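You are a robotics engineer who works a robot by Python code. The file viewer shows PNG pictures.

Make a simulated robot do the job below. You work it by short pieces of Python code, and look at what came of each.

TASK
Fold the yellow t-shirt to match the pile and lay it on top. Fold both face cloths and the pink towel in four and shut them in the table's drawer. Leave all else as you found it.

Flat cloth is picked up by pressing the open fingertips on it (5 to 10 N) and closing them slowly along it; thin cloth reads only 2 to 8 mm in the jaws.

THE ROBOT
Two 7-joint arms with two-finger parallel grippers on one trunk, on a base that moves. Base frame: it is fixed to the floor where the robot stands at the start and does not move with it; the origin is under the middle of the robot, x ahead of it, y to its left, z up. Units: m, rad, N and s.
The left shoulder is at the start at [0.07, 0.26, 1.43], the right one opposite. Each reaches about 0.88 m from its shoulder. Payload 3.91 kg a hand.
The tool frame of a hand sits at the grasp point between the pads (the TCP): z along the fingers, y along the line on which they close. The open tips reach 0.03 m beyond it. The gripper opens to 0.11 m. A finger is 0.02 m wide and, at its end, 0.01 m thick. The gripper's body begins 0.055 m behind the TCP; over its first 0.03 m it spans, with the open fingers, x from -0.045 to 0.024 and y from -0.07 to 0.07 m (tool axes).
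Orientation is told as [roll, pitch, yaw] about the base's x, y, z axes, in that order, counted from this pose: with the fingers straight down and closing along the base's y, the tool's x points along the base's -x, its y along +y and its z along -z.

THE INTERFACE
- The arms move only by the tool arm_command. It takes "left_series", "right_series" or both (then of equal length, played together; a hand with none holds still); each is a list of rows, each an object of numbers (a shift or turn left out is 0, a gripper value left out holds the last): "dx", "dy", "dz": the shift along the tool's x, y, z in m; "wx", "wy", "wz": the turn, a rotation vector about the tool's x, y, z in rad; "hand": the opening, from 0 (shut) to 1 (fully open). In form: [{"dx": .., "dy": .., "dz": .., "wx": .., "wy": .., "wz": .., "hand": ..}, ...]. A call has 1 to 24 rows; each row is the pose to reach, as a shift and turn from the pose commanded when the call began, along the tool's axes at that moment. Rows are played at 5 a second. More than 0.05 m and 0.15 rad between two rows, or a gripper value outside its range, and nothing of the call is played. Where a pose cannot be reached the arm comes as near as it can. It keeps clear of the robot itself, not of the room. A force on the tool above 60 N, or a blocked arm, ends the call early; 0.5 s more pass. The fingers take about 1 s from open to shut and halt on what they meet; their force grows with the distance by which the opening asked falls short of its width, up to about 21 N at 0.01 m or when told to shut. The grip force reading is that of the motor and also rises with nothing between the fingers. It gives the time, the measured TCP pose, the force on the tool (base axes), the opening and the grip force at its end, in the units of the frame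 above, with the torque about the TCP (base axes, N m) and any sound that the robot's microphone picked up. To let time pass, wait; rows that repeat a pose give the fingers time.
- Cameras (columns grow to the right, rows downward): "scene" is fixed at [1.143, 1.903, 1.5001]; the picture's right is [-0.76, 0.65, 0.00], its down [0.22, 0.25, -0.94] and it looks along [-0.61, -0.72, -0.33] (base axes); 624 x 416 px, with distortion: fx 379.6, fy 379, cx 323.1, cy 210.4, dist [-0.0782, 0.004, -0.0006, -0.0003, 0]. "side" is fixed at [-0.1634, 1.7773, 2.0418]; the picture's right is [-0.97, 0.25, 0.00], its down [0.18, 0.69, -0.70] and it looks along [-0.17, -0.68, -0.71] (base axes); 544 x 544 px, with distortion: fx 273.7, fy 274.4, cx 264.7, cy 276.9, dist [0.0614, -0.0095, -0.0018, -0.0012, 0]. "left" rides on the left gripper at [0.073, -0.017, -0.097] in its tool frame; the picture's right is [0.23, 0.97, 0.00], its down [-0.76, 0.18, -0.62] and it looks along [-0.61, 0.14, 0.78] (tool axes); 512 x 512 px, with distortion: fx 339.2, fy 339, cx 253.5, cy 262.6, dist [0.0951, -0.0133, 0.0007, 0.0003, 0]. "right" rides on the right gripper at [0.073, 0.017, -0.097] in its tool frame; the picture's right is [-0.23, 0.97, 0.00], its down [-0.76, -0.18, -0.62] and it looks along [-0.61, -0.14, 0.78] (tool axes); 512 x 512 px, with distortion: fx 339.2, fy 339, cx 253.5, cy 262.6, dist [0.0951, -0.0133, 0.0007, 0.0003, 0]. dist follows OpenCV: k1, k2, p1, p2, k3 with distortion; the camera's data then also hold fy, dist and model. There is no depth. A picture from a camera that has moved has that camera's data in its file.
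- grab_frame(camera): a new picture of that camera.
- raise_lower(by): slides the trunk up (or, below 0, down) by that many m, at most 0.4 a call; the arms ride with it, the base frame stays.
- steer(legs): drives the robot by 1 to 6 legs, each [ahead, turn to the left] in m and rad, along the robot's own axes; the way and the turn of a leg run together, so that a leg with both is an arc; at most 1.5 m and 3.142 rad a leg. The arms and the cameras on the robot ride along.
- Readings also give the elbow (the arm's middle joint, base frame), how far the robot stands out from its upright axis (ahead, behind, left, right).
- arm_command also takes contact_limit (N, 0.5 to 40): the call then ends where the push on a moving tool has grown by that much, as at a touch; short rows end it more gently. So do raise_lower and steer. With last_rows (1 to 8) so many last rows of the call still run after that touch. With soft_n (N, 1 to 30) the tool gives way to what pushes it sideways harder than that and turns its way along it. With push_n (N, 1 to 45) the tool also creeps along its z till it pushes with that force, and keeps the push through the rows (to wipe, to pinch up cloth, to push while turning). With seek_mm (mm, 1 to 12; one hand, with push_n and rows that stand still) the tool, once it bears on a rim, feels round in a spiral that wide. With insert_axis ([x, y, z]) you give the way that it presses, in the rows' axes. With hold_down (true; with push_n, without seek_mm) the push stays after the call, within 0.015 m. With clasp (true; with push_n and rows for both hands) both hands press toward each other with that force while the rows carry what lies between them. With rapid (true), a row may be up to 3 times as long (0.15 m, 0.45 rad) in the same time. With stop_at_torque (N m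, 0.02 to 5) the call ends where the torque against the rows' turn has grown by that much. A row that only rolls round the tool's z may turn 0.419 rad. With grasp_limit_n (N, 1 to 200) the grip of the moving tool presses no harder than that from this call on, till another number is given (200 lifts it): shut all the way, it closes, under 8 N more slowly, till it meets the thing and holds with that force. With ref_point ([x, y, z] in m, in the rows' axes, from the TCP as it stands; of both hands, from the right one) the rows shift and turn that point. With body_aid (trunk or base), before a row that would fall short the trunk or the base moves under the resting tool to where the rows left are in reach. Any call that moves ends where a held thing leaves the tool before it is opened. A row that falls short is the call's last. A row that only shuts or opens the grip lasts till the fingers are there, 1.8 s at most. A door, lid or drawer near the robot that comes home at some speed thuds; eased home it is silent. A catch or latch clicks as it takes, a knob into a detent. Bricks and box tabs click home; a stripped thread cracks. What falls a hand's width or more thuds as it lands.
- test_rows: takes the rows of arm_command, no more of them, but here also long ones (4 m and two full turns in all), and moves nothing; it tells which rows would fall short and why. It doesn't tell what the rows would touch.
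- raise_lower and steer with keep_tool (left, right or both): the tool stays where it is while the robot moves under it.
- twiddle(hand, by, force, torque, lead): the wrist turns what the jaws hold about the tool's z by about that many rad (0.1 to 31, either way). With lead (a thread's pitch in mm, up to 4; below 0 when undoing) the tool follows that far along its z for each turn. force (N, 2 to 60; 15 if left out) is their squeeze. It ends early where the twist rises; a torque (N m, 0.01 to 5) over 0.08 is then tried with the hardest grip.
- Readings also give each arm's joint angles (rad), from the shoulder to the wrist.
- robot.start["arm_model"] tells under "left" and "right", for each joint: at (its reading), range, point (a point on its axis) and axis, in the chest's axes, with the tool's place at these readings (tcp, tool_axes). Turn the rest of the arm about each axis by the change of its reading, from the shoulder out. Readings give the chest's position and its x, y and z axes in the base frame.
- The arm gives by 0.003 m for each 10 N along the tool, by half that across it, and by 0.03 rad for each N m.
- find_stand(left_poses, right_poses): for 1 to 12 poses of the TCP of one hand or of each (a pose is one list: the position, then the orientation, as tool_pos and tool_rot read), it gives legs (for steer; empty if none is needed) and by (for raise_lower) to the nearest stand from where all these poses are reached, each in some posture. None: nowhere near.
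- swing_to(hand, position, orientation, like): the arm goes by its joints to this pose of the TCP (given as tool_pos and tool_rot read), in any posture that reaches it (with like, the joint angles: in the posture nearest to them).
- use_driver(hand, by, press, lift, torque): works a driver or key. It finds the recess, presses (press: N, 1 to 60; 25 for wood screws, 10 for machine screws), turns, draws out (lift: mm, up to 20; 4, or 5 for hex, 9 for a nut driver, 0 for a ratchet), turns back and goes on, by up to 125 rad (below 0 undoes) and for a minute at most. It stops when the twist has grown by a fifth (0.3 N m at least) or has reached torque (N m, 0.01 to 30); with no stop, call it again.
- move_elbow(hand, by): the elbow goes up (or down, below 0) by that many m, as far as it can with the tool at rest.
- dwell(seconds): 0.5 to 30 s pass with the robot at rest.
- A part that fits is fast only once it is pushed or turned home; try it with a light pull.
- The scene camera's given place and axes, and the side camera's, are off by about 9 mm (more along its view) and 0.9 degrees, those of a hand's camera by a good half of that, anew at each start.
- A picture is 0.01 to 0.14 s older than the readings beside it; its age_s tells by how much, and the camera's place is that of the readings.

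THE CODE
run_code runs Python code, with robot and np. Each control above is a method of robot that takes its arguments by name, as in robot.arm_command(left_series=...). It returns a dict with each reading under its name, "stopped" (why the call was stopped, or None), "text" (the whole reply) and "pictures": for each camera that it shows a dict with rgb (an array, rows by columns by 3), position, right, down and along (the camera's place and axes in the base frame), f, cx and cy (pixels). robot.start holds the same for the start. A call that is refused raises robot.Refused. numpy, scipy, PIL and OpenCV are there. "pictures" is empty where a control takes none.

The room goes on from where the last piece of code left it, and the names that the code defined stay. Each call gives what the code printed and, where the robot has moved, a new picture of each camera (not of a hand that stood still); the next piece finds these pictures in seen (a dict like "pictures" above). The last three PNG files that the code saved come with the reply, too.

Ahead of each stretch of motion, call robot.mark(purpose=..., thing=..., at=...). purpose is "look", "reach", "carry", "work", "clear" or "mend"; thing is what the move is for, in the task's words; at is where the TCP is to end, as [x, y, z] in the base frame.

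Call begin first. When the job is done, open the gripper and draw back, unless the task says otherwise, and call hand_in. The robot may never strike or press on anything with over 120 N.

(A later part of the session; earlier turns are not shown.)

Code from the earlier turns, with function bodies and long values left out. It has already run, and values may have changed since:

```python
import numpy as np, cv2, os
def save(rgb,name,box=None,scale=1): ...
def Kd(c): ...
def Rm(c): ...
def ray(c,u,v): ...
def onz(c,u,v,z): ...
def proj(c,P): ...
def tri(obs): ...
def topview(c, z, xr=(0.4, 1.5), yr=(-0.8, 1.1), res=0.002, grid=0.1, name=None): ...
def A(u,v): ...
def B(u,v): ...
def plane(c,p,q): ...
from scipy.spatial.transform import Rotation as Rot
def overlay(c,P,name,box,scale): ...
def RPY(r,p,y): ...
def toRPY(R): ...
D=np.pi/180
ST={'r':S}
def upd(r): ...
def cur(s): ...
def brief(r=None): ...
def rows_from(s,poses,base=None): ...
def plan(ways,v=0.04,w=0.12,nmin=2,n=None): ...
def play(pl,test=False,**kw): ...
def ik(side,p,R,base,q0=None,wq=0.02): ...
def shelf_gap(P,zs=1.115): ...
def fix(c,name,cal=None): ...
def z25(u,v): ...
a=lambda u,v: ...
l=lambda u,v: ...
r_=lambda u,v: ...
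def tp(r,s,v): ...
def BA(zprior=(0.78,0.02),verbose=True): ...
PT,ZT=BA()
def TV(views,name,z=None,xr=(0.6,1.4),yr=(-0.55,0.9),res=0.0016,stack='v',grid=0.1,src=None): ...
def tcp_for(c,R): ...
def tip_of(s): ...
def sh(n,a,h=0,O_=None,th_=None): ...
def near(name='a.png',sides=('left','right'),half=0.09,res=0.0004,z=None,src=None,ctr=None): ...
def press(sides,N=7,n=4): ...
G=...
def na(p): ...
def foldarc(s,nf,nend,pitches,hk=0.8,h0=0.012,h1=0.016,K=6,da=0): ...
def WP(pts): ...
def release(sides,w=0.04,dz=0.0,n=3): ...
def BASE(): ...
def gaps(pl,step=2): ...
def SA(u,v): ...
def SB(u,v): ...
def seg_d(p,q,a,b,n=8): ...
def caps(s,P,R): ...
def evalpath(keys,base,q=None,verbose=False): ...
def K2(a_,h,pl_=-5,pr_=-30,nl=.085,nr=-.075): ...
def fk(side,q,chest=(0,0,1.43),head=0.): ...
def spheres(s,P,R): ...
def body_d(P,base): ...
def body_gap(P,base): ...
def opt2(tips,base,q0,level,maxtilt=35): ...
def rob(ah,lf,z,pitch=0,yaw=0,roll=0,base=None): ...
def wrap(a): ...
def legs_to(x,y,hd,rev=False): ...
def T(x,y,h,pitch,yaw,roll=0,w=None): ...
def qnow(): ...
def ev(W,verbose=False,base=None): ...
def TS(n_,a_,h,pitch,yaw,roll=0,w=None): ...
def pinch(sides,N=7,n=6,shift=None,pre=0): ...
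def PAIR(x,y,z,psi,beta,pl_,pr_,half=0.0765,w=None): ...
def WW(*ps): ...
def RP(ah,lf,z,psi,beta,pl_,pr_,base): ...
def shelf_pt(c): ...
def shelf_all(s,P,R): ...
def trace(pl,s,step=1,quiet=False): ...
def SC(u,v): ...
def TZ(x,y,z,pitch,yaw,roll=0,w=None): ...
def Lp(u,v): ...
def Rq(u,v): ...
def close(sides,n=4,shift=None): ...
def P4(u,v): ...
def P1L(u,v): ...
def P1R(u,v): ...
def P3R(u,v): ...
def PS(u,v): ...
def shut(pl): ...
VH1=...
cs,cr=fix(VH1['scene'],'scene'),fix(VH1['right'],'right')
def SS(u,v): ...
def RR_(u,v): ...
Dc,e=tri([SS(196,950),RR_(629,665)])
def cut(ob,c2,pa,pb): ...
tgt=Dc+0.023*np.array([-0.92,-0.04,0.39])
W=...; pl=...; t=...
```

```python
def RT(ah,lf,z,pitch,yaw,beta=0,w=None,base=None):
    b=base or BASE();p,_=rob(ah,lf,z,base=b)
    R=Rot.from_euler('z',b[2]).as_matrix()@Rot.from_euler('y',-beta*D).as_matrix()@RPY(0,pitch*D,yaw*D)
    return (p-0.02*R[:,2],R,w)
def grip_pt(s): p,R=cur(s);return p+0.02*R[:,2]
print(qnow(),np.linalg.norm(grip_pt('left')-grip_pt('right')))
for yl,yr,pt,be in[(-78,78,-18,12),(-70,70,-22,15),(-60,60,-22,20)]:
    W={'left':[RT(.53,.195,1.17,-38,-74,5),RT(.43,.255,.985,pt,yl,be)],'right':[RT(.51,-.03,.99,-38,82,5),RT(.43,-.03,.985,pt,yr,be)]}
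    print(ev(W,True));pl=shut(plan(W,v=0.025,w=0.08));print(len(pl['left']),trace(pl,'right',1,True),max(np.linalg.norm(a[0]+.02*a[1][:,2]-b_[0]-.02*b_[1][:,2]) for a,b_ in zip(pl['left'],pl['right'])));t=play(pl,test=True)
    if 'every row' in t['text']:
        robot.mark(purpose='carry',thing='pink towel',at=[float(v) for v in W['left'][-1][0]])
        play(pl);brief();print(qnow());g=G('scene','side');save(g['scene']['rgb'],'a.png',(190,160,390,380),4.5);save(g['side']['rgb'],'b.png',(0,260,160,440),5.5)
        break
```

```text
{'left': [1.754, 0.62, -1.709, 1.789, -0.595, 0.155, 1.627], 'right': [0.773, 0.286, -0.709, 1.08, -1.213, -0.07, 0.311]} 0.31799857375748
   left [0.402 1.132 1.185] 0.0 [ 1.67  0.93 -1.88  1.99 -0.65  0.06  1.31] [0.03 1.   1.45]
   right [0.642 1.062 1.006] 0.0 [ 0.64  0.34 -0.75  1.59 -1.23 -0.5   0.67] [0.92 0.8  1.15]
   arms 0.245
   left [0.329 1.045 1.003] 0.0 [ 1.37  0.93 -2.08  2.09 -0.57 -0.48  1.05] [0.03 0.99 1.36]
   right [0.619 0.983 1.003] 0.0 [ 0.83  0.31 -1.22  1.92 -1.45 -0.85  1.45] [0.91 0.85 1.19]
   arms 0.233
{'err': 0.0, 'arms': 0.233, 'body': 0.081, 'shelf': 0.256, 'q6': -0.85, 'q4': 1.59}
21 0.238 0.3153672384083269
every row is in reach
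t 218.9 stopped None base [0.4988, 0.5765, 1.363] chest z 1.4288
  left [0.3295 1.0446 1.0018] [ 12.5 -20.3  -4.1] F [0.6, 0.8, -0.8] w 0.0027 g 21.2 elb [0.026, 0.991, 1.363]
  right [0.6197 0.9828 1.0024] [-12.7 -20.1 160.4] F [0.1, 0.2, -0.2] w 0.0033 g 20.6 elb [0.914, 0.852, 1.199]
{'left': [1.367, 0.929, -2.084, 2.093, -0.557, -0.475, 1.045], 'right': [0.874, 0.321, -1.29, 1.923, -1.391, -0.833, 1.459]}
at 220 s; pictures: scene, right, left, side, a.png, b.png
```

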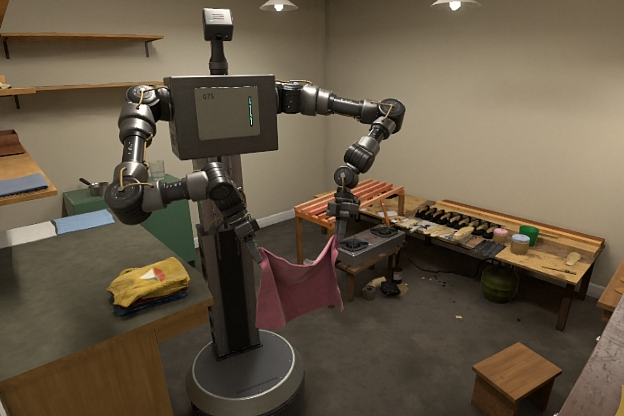

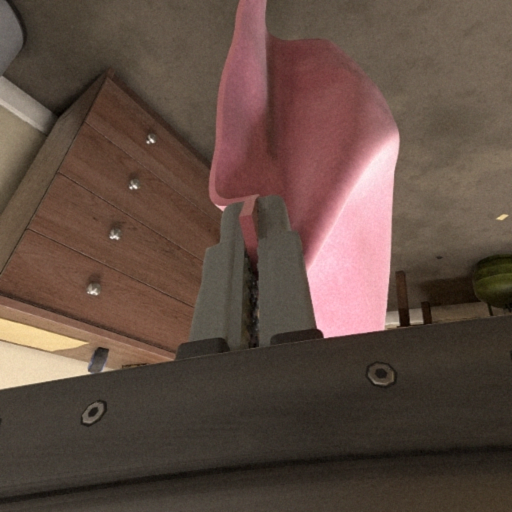

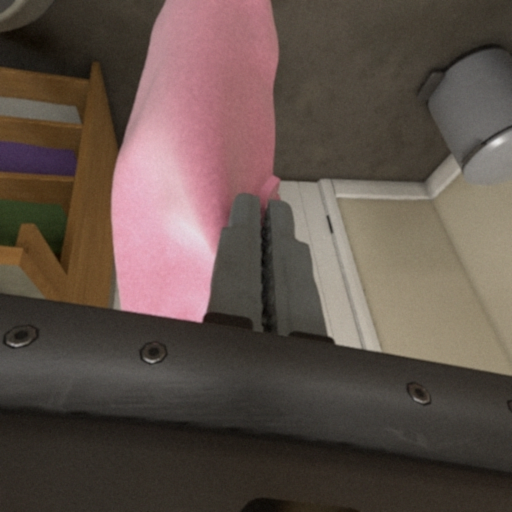

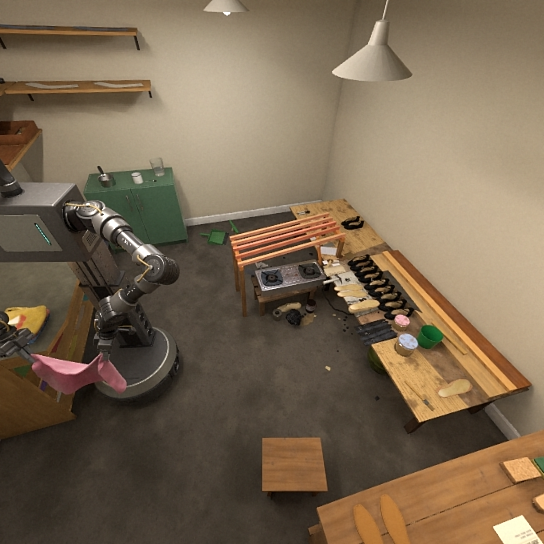

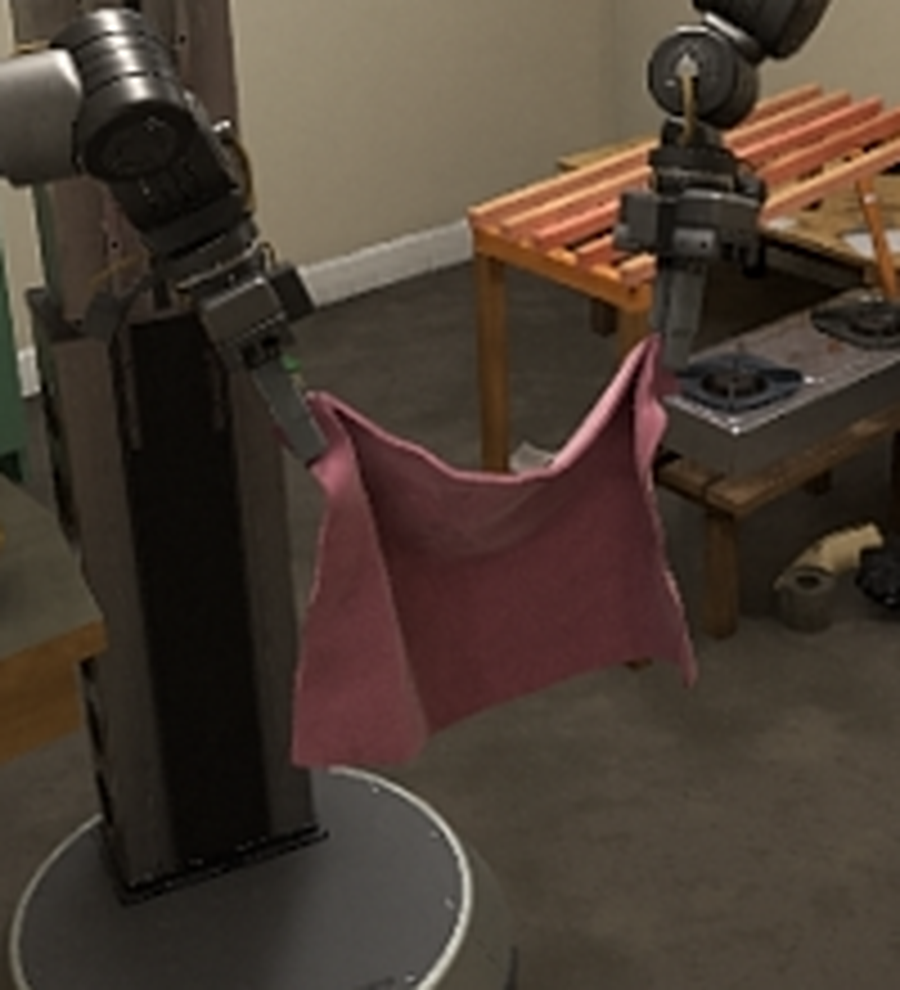

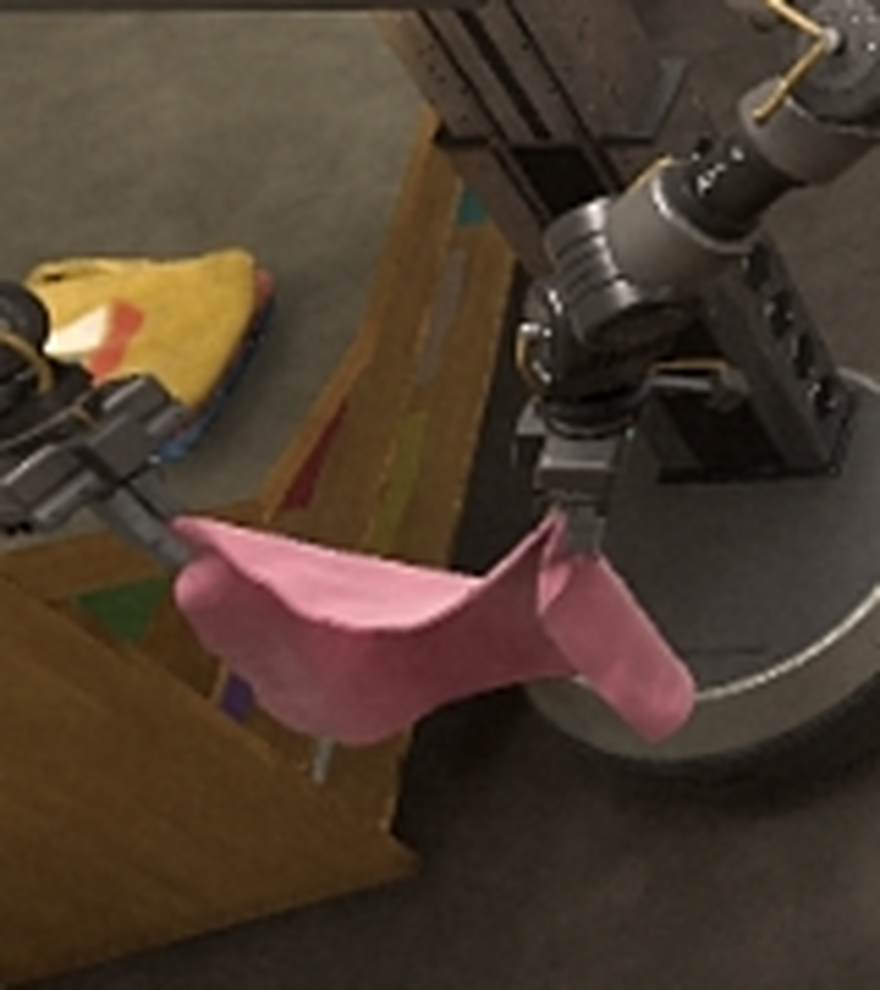

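```python
W={'left':[RT(.42,.285,.985,-18,-78,12)],'right':[RT(.42,-.03,.985,-18,78,12)]}
play(shut(plan(W,n=4)));brief()
lg=legs_to(0.25,-0.10,0*D,rev=True);print(lg)
robot.mark(purpose='carry',thing='pink towel',at=[0.9,0.03,0.95])
if ST['r']['left_grip_width']>0.0015:
    upd(robot.steer(legs=lg));brief()
    g=G('scene','side');save(g['scene']['rgb'],'a.png',(90,130,290,330),5);save(g['side']['rgb'],'b.png',(20,170,180,330),6)
```

```text
t 223.2 stopped None base [0.4988, 0.5765, 1.361] chest z 1.429
  left [0.2974 1.0412 1.0031] [ 12.5 -20.3  -4.2] F [0.8, 0.8, -0.8] w 0.0027 g 20.7 elb [-0.002, 0.969, 1.369]
  right [0.6173 0.9735 1.003 ] [-12.4 -20.2 160.4] F [-0.7, 0.0, 0.4] w 0.0033 g 20.9 elb [0.921, 0.866, 1.221]
[[0.0, -0.14262537708293088], [-0.7208007283570127, 0.0], [0.0, -1.2183746229170689]]
t 231.4 stopped None base [0.2452, -0.1034, -0.001] chest z 1.429
  left [0.6596 0.1842 1.0032] [ 12.6 -20.3 -82.1] F [1.0, -0.6, -0.7] w 0.0027 g 21.0 elb [0.527, 0.462, 1.369]
  right [ 0.6594 -0.1423  1.003 ] [-12.4 -20.   82. ] F [0.0, 0.5, 0.1] w 0.0032 g 20.9 elb [0.618, -0.46, 1.221]
at 232 s; pictures: scene, right, left, side, a.png, b.png
```

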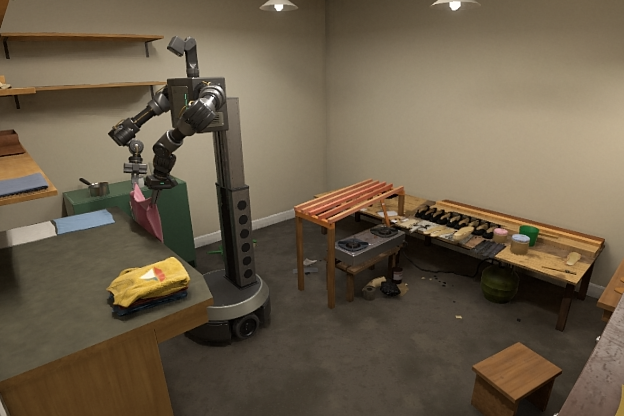

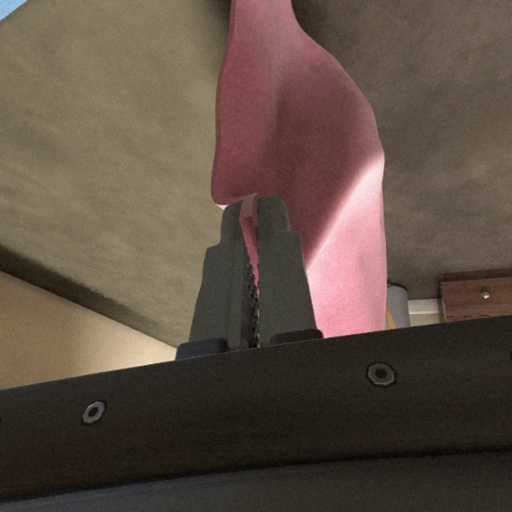

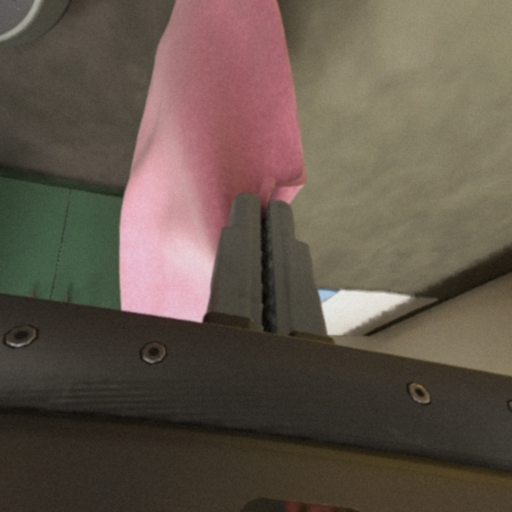

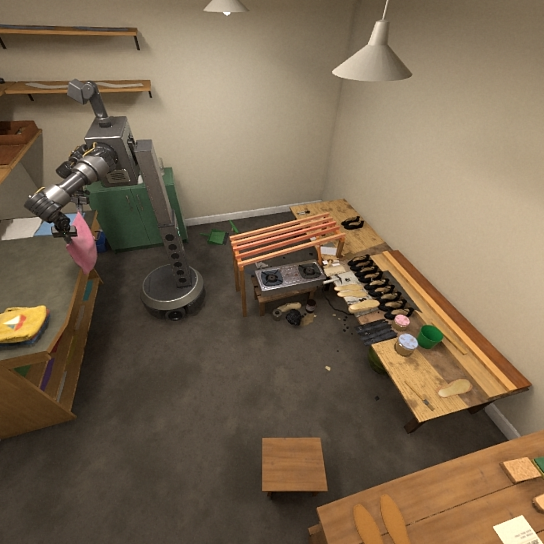

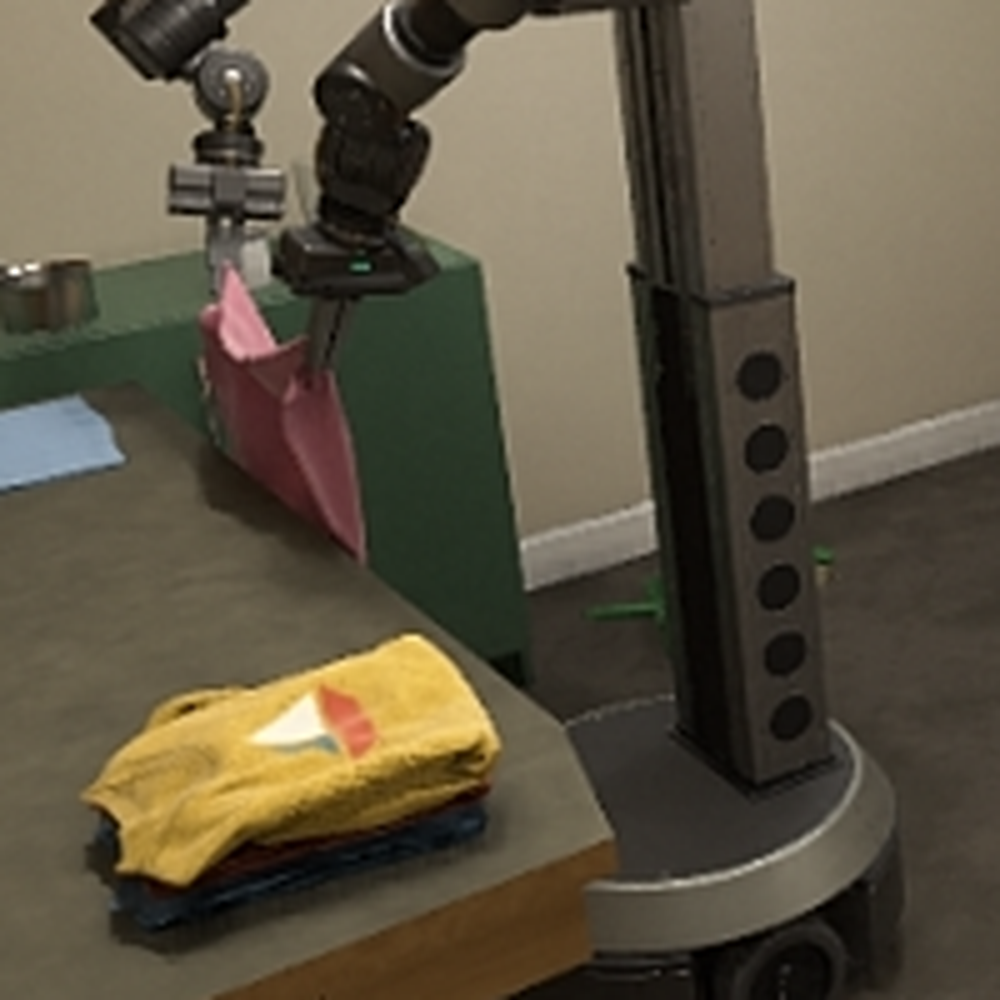

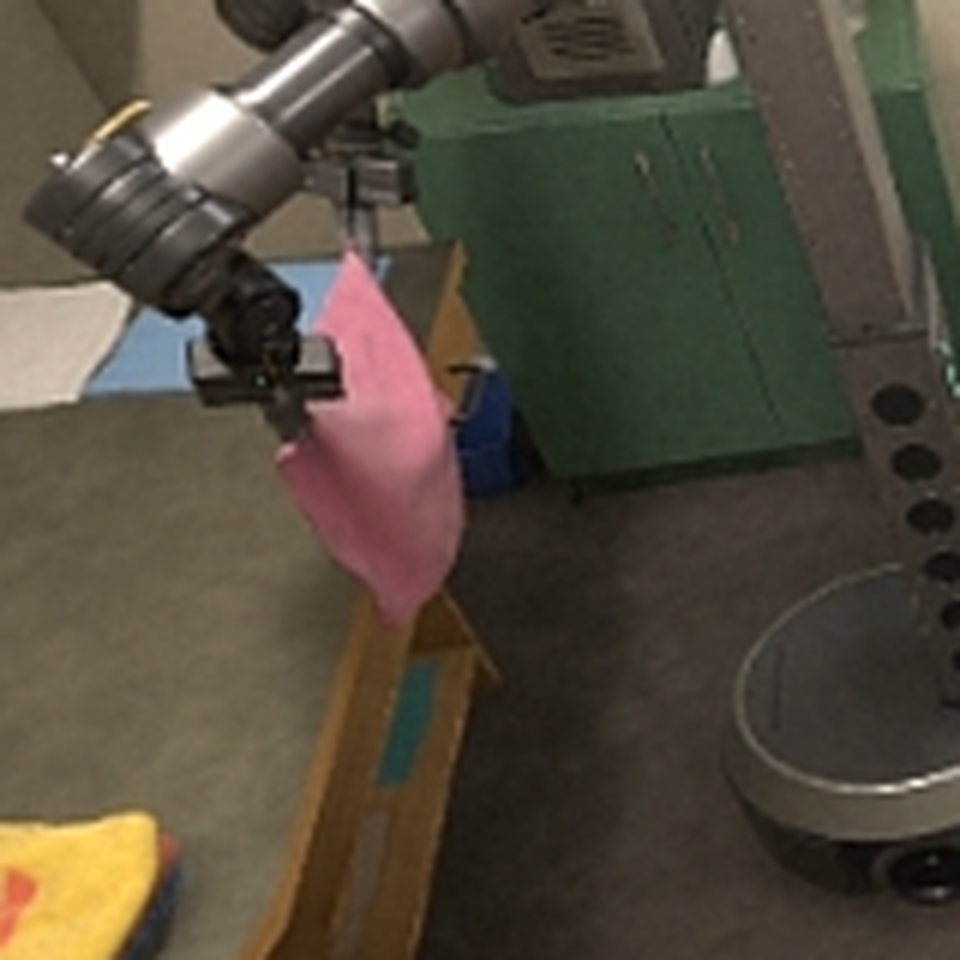

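```python
def WT(x,y,z,pitch,yaw,beta=0,w=None): return RT(x,y,z,pitch,yaw,beta,w,base=(0,0,0,0))
print(grip_pt('left'),grip_pt('right'))
robot.mark(purpose='work',thing='pink towel',at=[0.96,0.04,0.87])
W={'left':[WT(.652,.215,.985,-22,-80,8)],'right':[WT(.652,-.12,.985,-22,80,8)]}
play(shut(plan(W,n=4)))
upd(robot.raise_lower(by=-0.12));brief()
if ST['r']['left_grip_width']>0.0015:
    upd(robot.steer(legs=[[0.125,0.0]]));brief()
    g=G('scene','side');save(g['scene']['rgb'],'a.png',(50,170,210,290),6);save(g['side']['rgb'],'b.png',(10,190,130,310),8)
```

```text
[0.6648526  0.17809771 0.98489229] [ 0.6645755  -0.13628221  0.98464243]
t 235.5 stopped None base [0.2452, -0.1034, -0.001] chest z 1.3087
  left [0.6477 0.222  0.884 ] [  8.7 -23.  -83.4] F [1.1, -0.3, -0.7] w 0.0027 g 20.6 elb [0.493, 0.485, 1.259]
  right [ 0.6478 -0.1273  0.8839] [ -8.7 -23.3  83.5] F [-0.2, 0.6, 0.1] w 0.0032 g 20.9 elb [0.62, -0.465, 1.106]
t 237.4 stopped None base [0.371, -0.1066, 0.005] chest z 1.3087
  left [0.7745 0.2232 0.8827] [  8.4 -23.3 -83.2] F [1.4, 0.1, -0.7] w 0.0027 g 21.2 elb [0.618, 0.485, 1.259]
  right [ 0.7745 -0.127   0.8826] [ -8.5 -23.3  83.5] F [-0.2, 0.4, 0.3] w 0.0032 g 21.2 elb [0.746, -0.465, 1.106]
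at 238 s; pictures: scene, right, left, side, a.png, b.png
```

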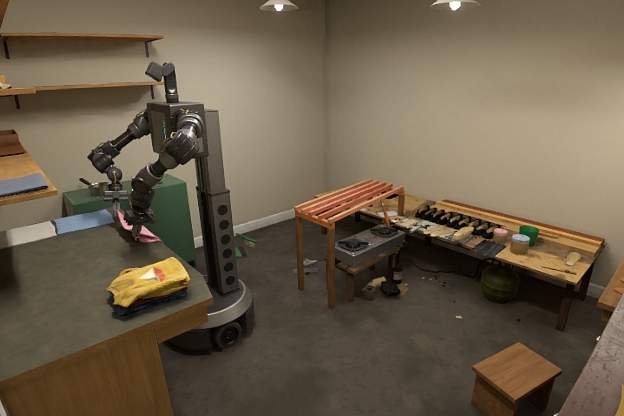

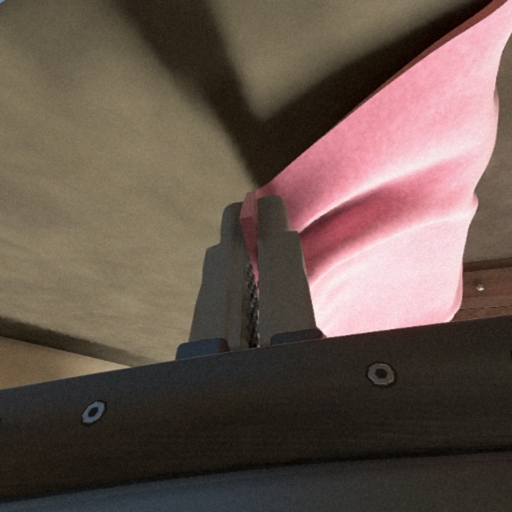

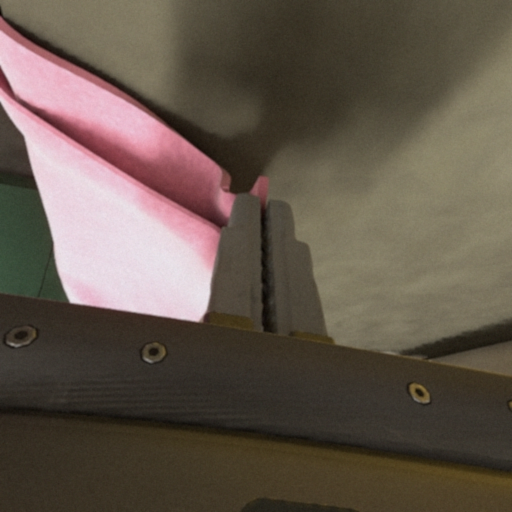

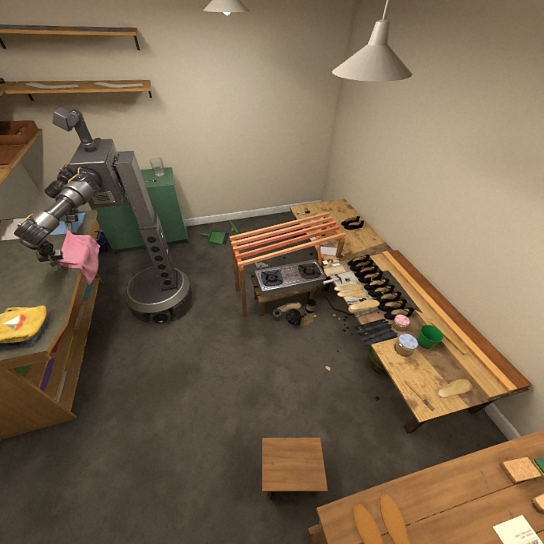

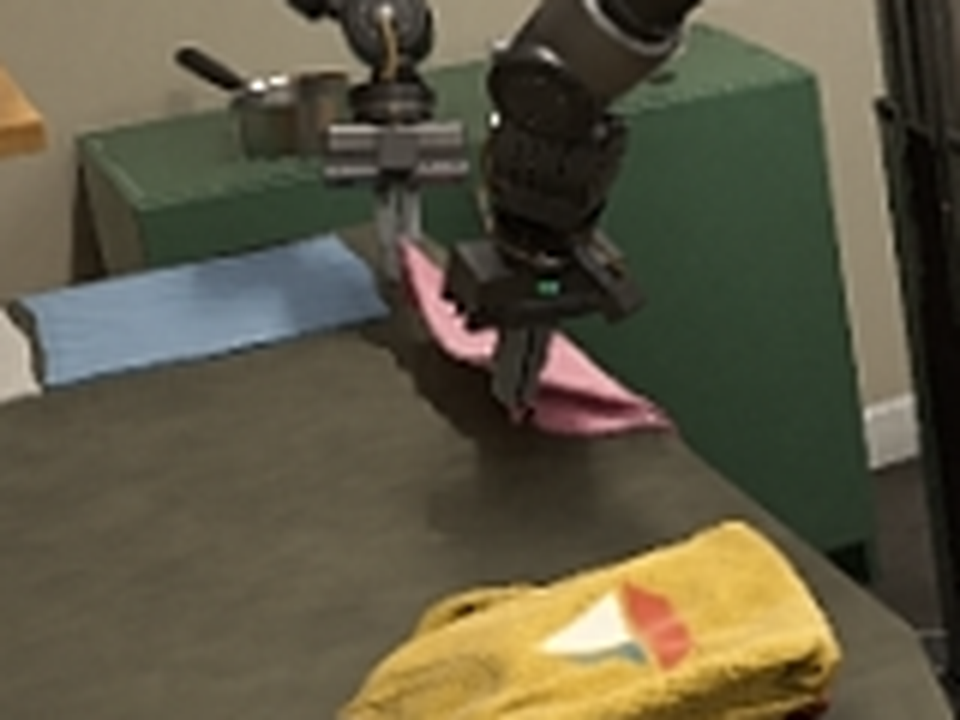

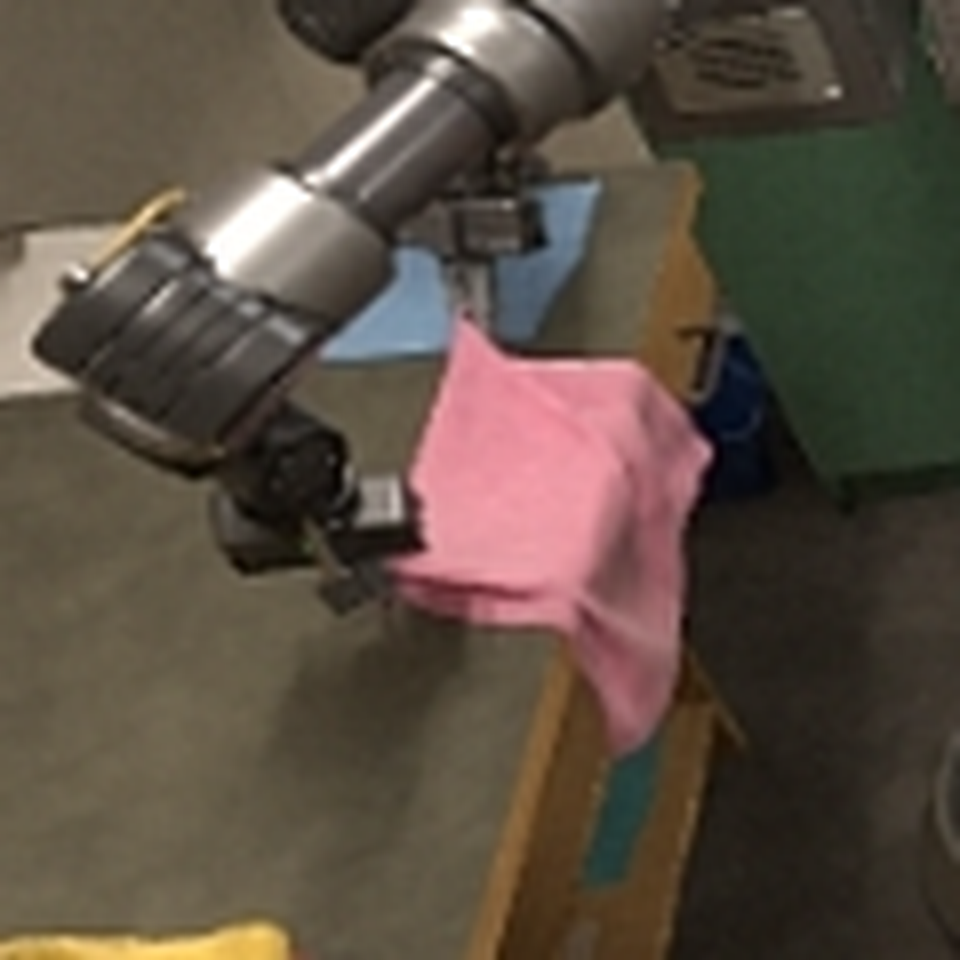

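```python
W={'left':[WT(.88,.217,.85,-22,-80,6),WT(.985,.217,.832,-20,-80,8)],'right':[WT(.88,-.121,.85,-22,80,6),WT(.985,-.121,.832,-20,80,8)]}
pl=shut(plan(W,v=0.02));print(ev(W,True),trace(pl,'left',1,True),trace(pl,'right',1,True));t=play(pl,test=True)
if 'every row' in t['text']:
    play(pl);brief();g=G();save(g['scene']['rgb'],'a.png',(30,170,190,290),6)
    TV(['scene','side','left','right'],'b.png',z=ZT+.005,xr=(0.64,1.06),yr=(-0.22,0.30),res=0.0013,stack='h',grid=0.05,src=g)
```

```text
left [0.877 0.224 0.868] 0.0 [ 1.4   0.92 -2.07  1.67 -0.58  0.02  0.85] [0.68 0.44 1.25]
   right [ 0.877 -0.128  0.868] 0.0 [ 1.04  0.32 -1.43  1.58 -1.06 -0.48  1.15] [ 0.76 -0.45  1.13]
   arms 0.302
   left [0.981 0.224 0.85 ] 0.0 [ 1.38  0.67 -2.07  1.21 -0.57  0.23  0.8 ] [0.74 0.37 1.23]
   right [ 0.981 -0.128  0.85 ] 0.0 [ 1.13  0.16 -1.49  1.06 -0.95 -0.27  0.86] [ 0.79 -0.39  1.15]
   arms 0.296
{'err': 0.0, 'arms': 0.296, 'body': 0.073, 'shelf': 0.114, 'q6': -0.481, 'q4': 1.061} 0.113 0.122
every row is in reach
t 243.8 stopped None base [0.3709, -0.1066, 0.005] chest z 1.3087
  left [0.9799 0.2236 0.8512] [  8.6 -21.2 -82.9] F [0.9, -0.2, -0.7] w 0.0027 g 20.8 elb [0.739, 0.373, 1.231]
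  right [ 0.9799 -0.1279  0.852 ] [ -8.5 -21.2  82.9] F [-0.4, 0.5, 0.4] w 0.0032 g 21.0 elb [0.781, -0.394, 1.144]
at 244 s; pictures: scene, right, left, side, a.png, b.png
```

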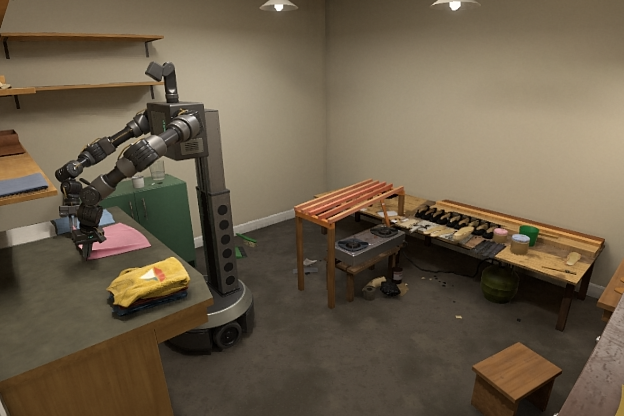

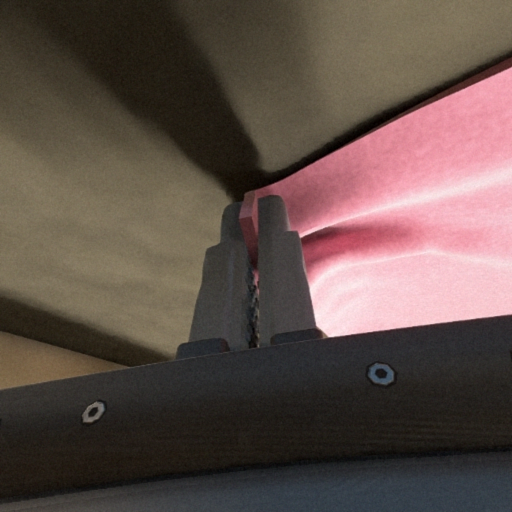

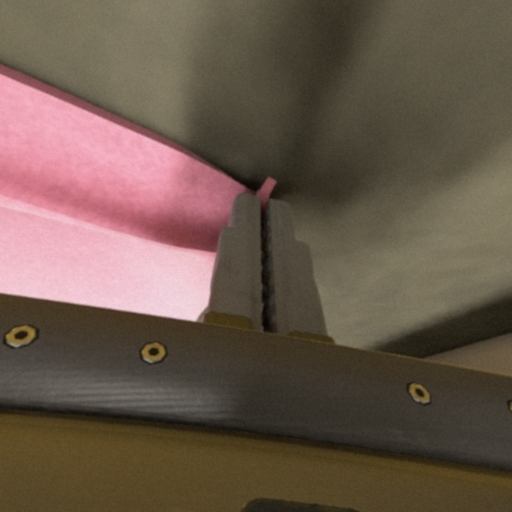

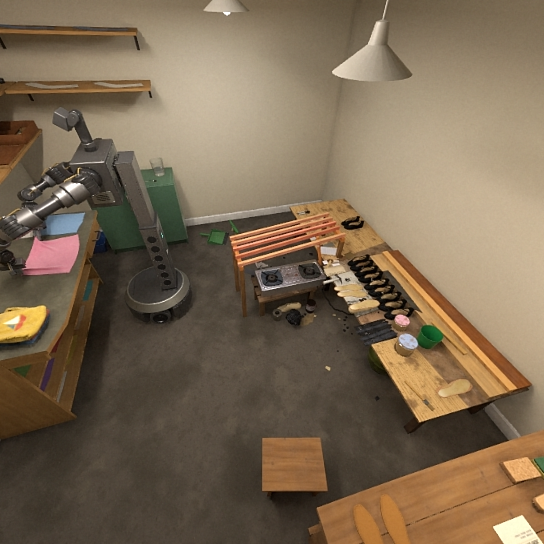

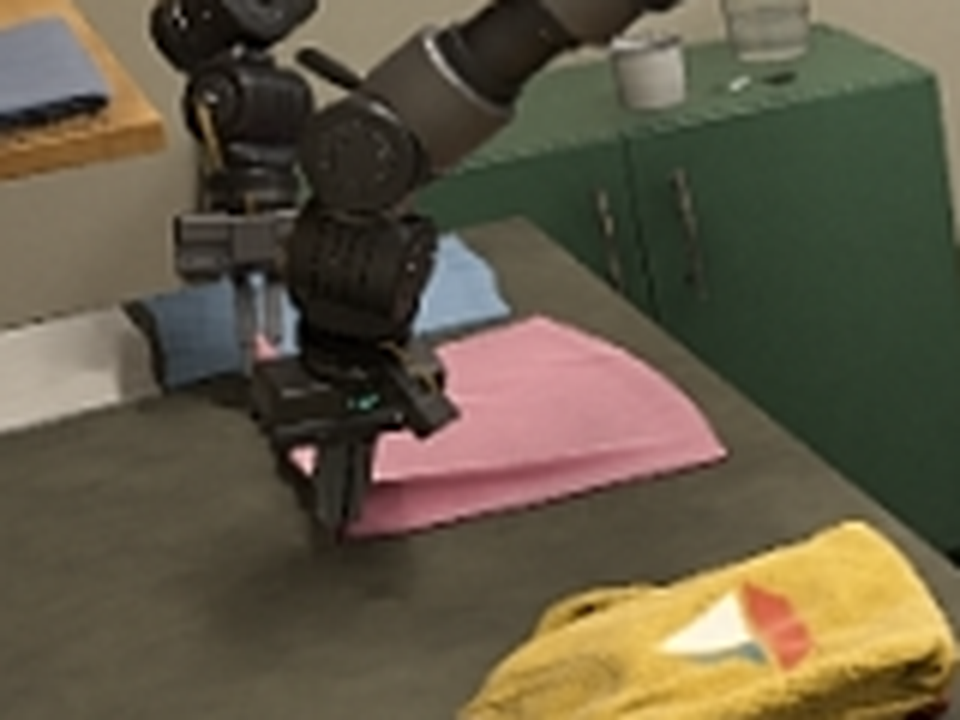

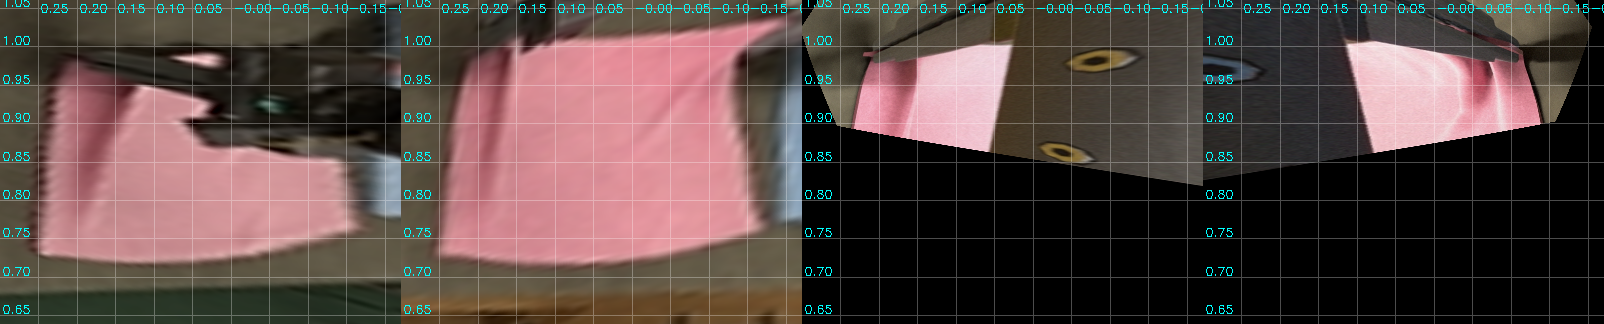

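```python
W={'left':[WT(.992,.238,.826,-20,-80,8)],'right':[WT(.985,-.141,.826,-20,80,8)]}
pl=shut(plan(W,n=5));t=play(pl,test=True)
if 'every row' in t['text']:
    play(pl);brief();g=G();save(g['scene']['rgb'],'a.png',(30,170,190,290),6)
    TV(['scene','side'],'b.png',z=ZT+.005,xr=(0.64,1.06),yr=(-0.24,0.32),res=0.0008,stack='h',grid=0.05,src=g)
```

```text
every row is in reach
t 245.4 stopped None base [0.3709, -0.1066, 0.005] chest z 1.3087
  left [0.9886 0.2421 0.8442] [  8.6 -21.4 -83.1] F [0.7, -5.7, -0.1] w 0.0027 g 20.8 elb [0.741, 0.369, 1.225]
  right [ 0.9815 -0.1458  0.8438] [ -8.5 -21.3  82.9] F [-0.4, 5.8, 0.2] w 0.0032 g 21.1 elb [0.7779, -0.407, 1.14]
at 245 s; pictures: scene, right, left, side, a.png, b.png
```

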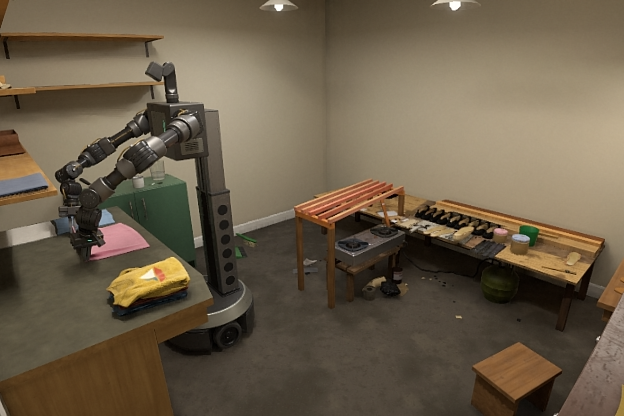

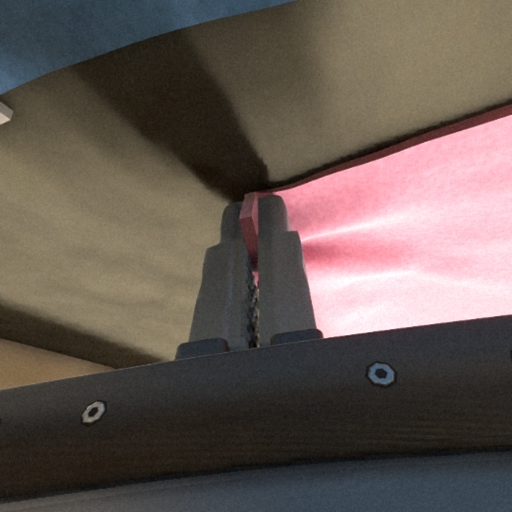

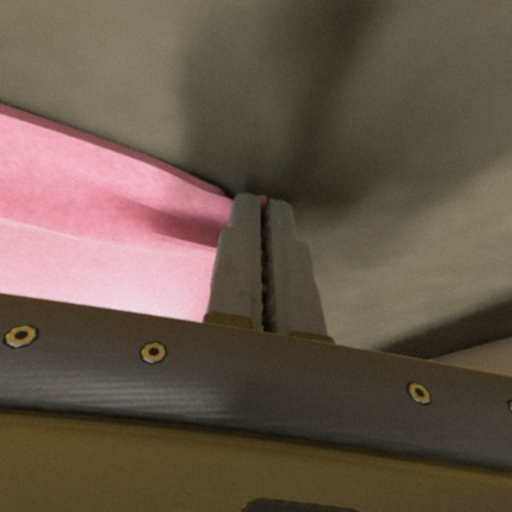

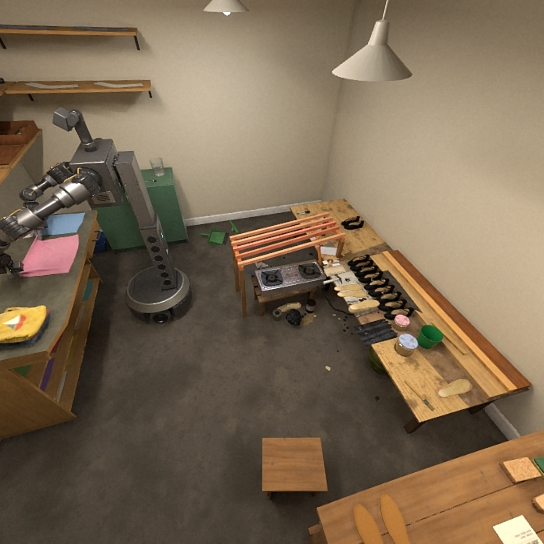

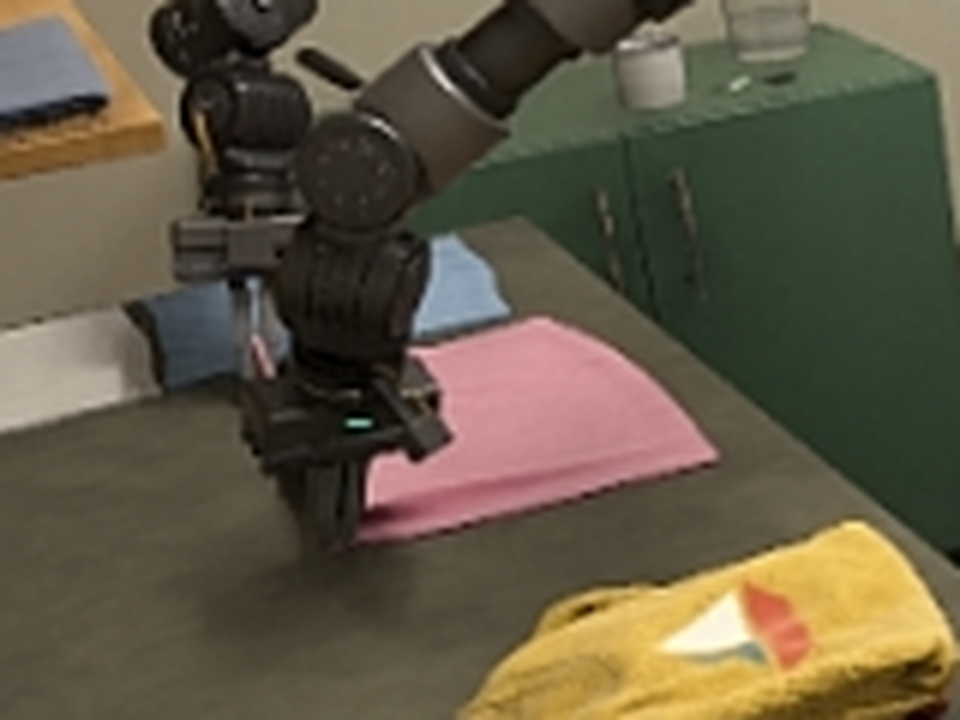

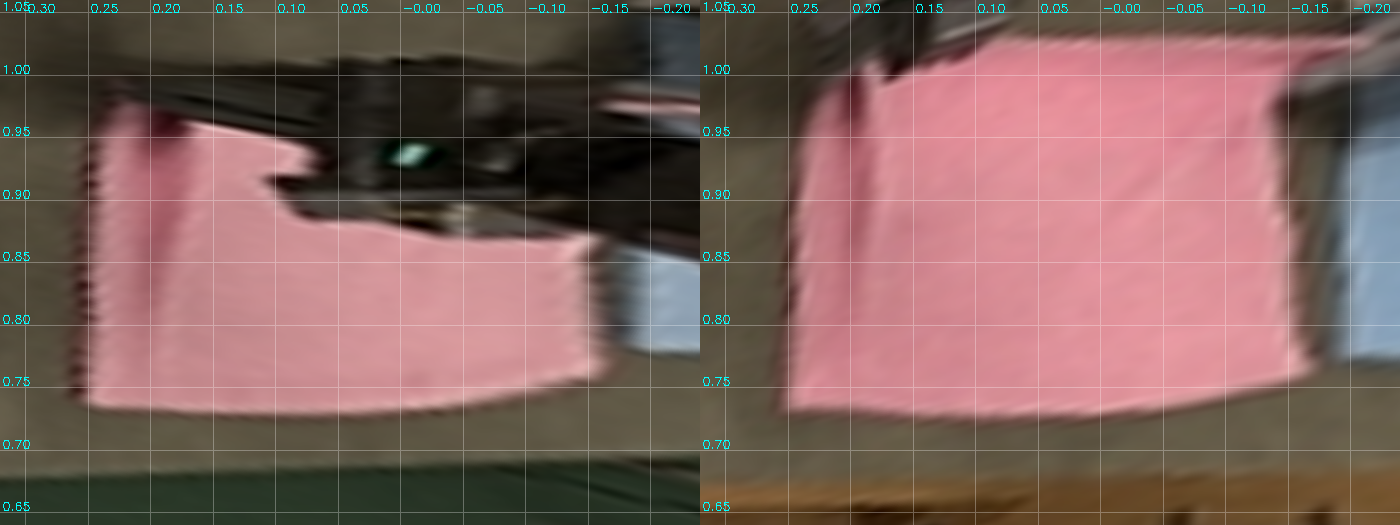

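```python
W={'left':[WT(.975,.230,.845,-20,-80,10),WT(.92,.230,.895,-20,-80,18),WT(.87,.230,.918,-20,-80,27),WT(.82,.231,.878,-20,-80,36),WT(.778,.232,.834,-20,-80,44)],
   'right':[WT(.972,-.131,.843,-20,80,10),WT(.925,-.131,.890,-20,80,18),WT(.882,-.131,.912,-20,80,27),WT(.835,-.130,.876,-20,80,36),WT(.794,-.129,.834,-20,80,44)]}
pl=shut(plan(W,v=0.02));print(len(pl['left']),ev(W,True),trace(pl,'left',1,True),trace(pl,'right',1,True));t=play(pl,test=True)
if 'every row' in t['text']:
    robot.mark(purpose='work',thing='pink towel',at=[float(v) for v in W['left'][-1][0]])
    play(pl);brief();g=G();save(g['scene']['rgb'],'a.png',(50,170,210,290),6)
    TV(['scene','side','left','right'],'b.png',z=ZT+.008,xr=(0.66,1.0),yr=(-0.24,0.32),res=0.0014,stack='h',grid=0.05,src=g)
```

```text
left [0.971 0.237 0.863] 0.0 [ 1.38  0.75 -2.02  1.3  -0.59  0.17  0.76] [0.73 0.39 1.24]
   right [ 0.968 -0.138  0.861] 0.0 [ 1.09  0.23 -1.41  1.21 -0.98 -0.38  0.88] [ 0.78 -0.42  1.14]
   arms 0.319
   left [0.913 0.237 0.913] 0.0 [ 1.44  0.99 -2.01  1.73 -0.54 -0.11  0.77] [0.67 0.46 1.27]
   right [ 0.918 -0.138  0.908] 0.0 [ 1.08  0.34 -1.4   1.63 -1.04 -0.63  1.09] [ 0.77 -0.46  1.14]
   arms 0.319
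   left [0.86  0.237 0.934] 0.0 [ 1.41  1.16 -2.01  2.01 -0.39 -0.34  0.65] [0.61 0.49 1.27]
   right [ 0.872 -0.138  0.928] 0.0 [ 1.05  0.38 -1.44  1.91 -1.05 -0.9   1.21] [ 0.76 -0.48  1.13]
   arms 0.319
   left [0.808 0.238 0.893] 0.0 [ 1.14  1.23 -2.08  2.08  0.09 -0.47  0.28] [0.57 0.5  1.23]
   right [ 0.823 -0.137  0.891] 0.0 [ 1.06  0.41 -1.83  2.02 -0.4  -1.17  0.87] [ 0.75 -0.49  1.13]
   arms 0.319
   left [0.764 0.239 0.847] 0.0 [ 0.84  1.18 -2.12  2.02  0.6  -0.42 -0.06] [0.55 0.49 1.18]
   right [ 0.78  -0.136  0.847] 0.0 [ 1.07  0.17 -2.55  1.93  1.14 -1.27 -0.01] [ 0.76 -0.41  1.11]
   arms 0.319
18 {'err': 0.0, 'arms': 0.319, 'body': 0.072, 'shelf': 0.118, 'q6': -1.265, 'q4': 1.205} 0.114 0.128
every row is in reach
t 249.6 stopped None base [0.3709, -0.1066, 0.005] chest z 1.3089
  left [0.7644 0.242  0.8481] [ 46.6 -21.  -97.4] F [1.5, -3.7, -1.8] w 0.0027 g 21.5 elb [0.549, 0.497, 1.189]
  right [ 0.7796 -0.1375  0.8464] [-47.2 -20.9  97.5] F [-0.4, 2.6, 0.9] w 0.0032 g 21.3 elb [0.756, -0.413, 1.104]
at 250 s; pictures: scene, right, left, side, a.png, b.png
```

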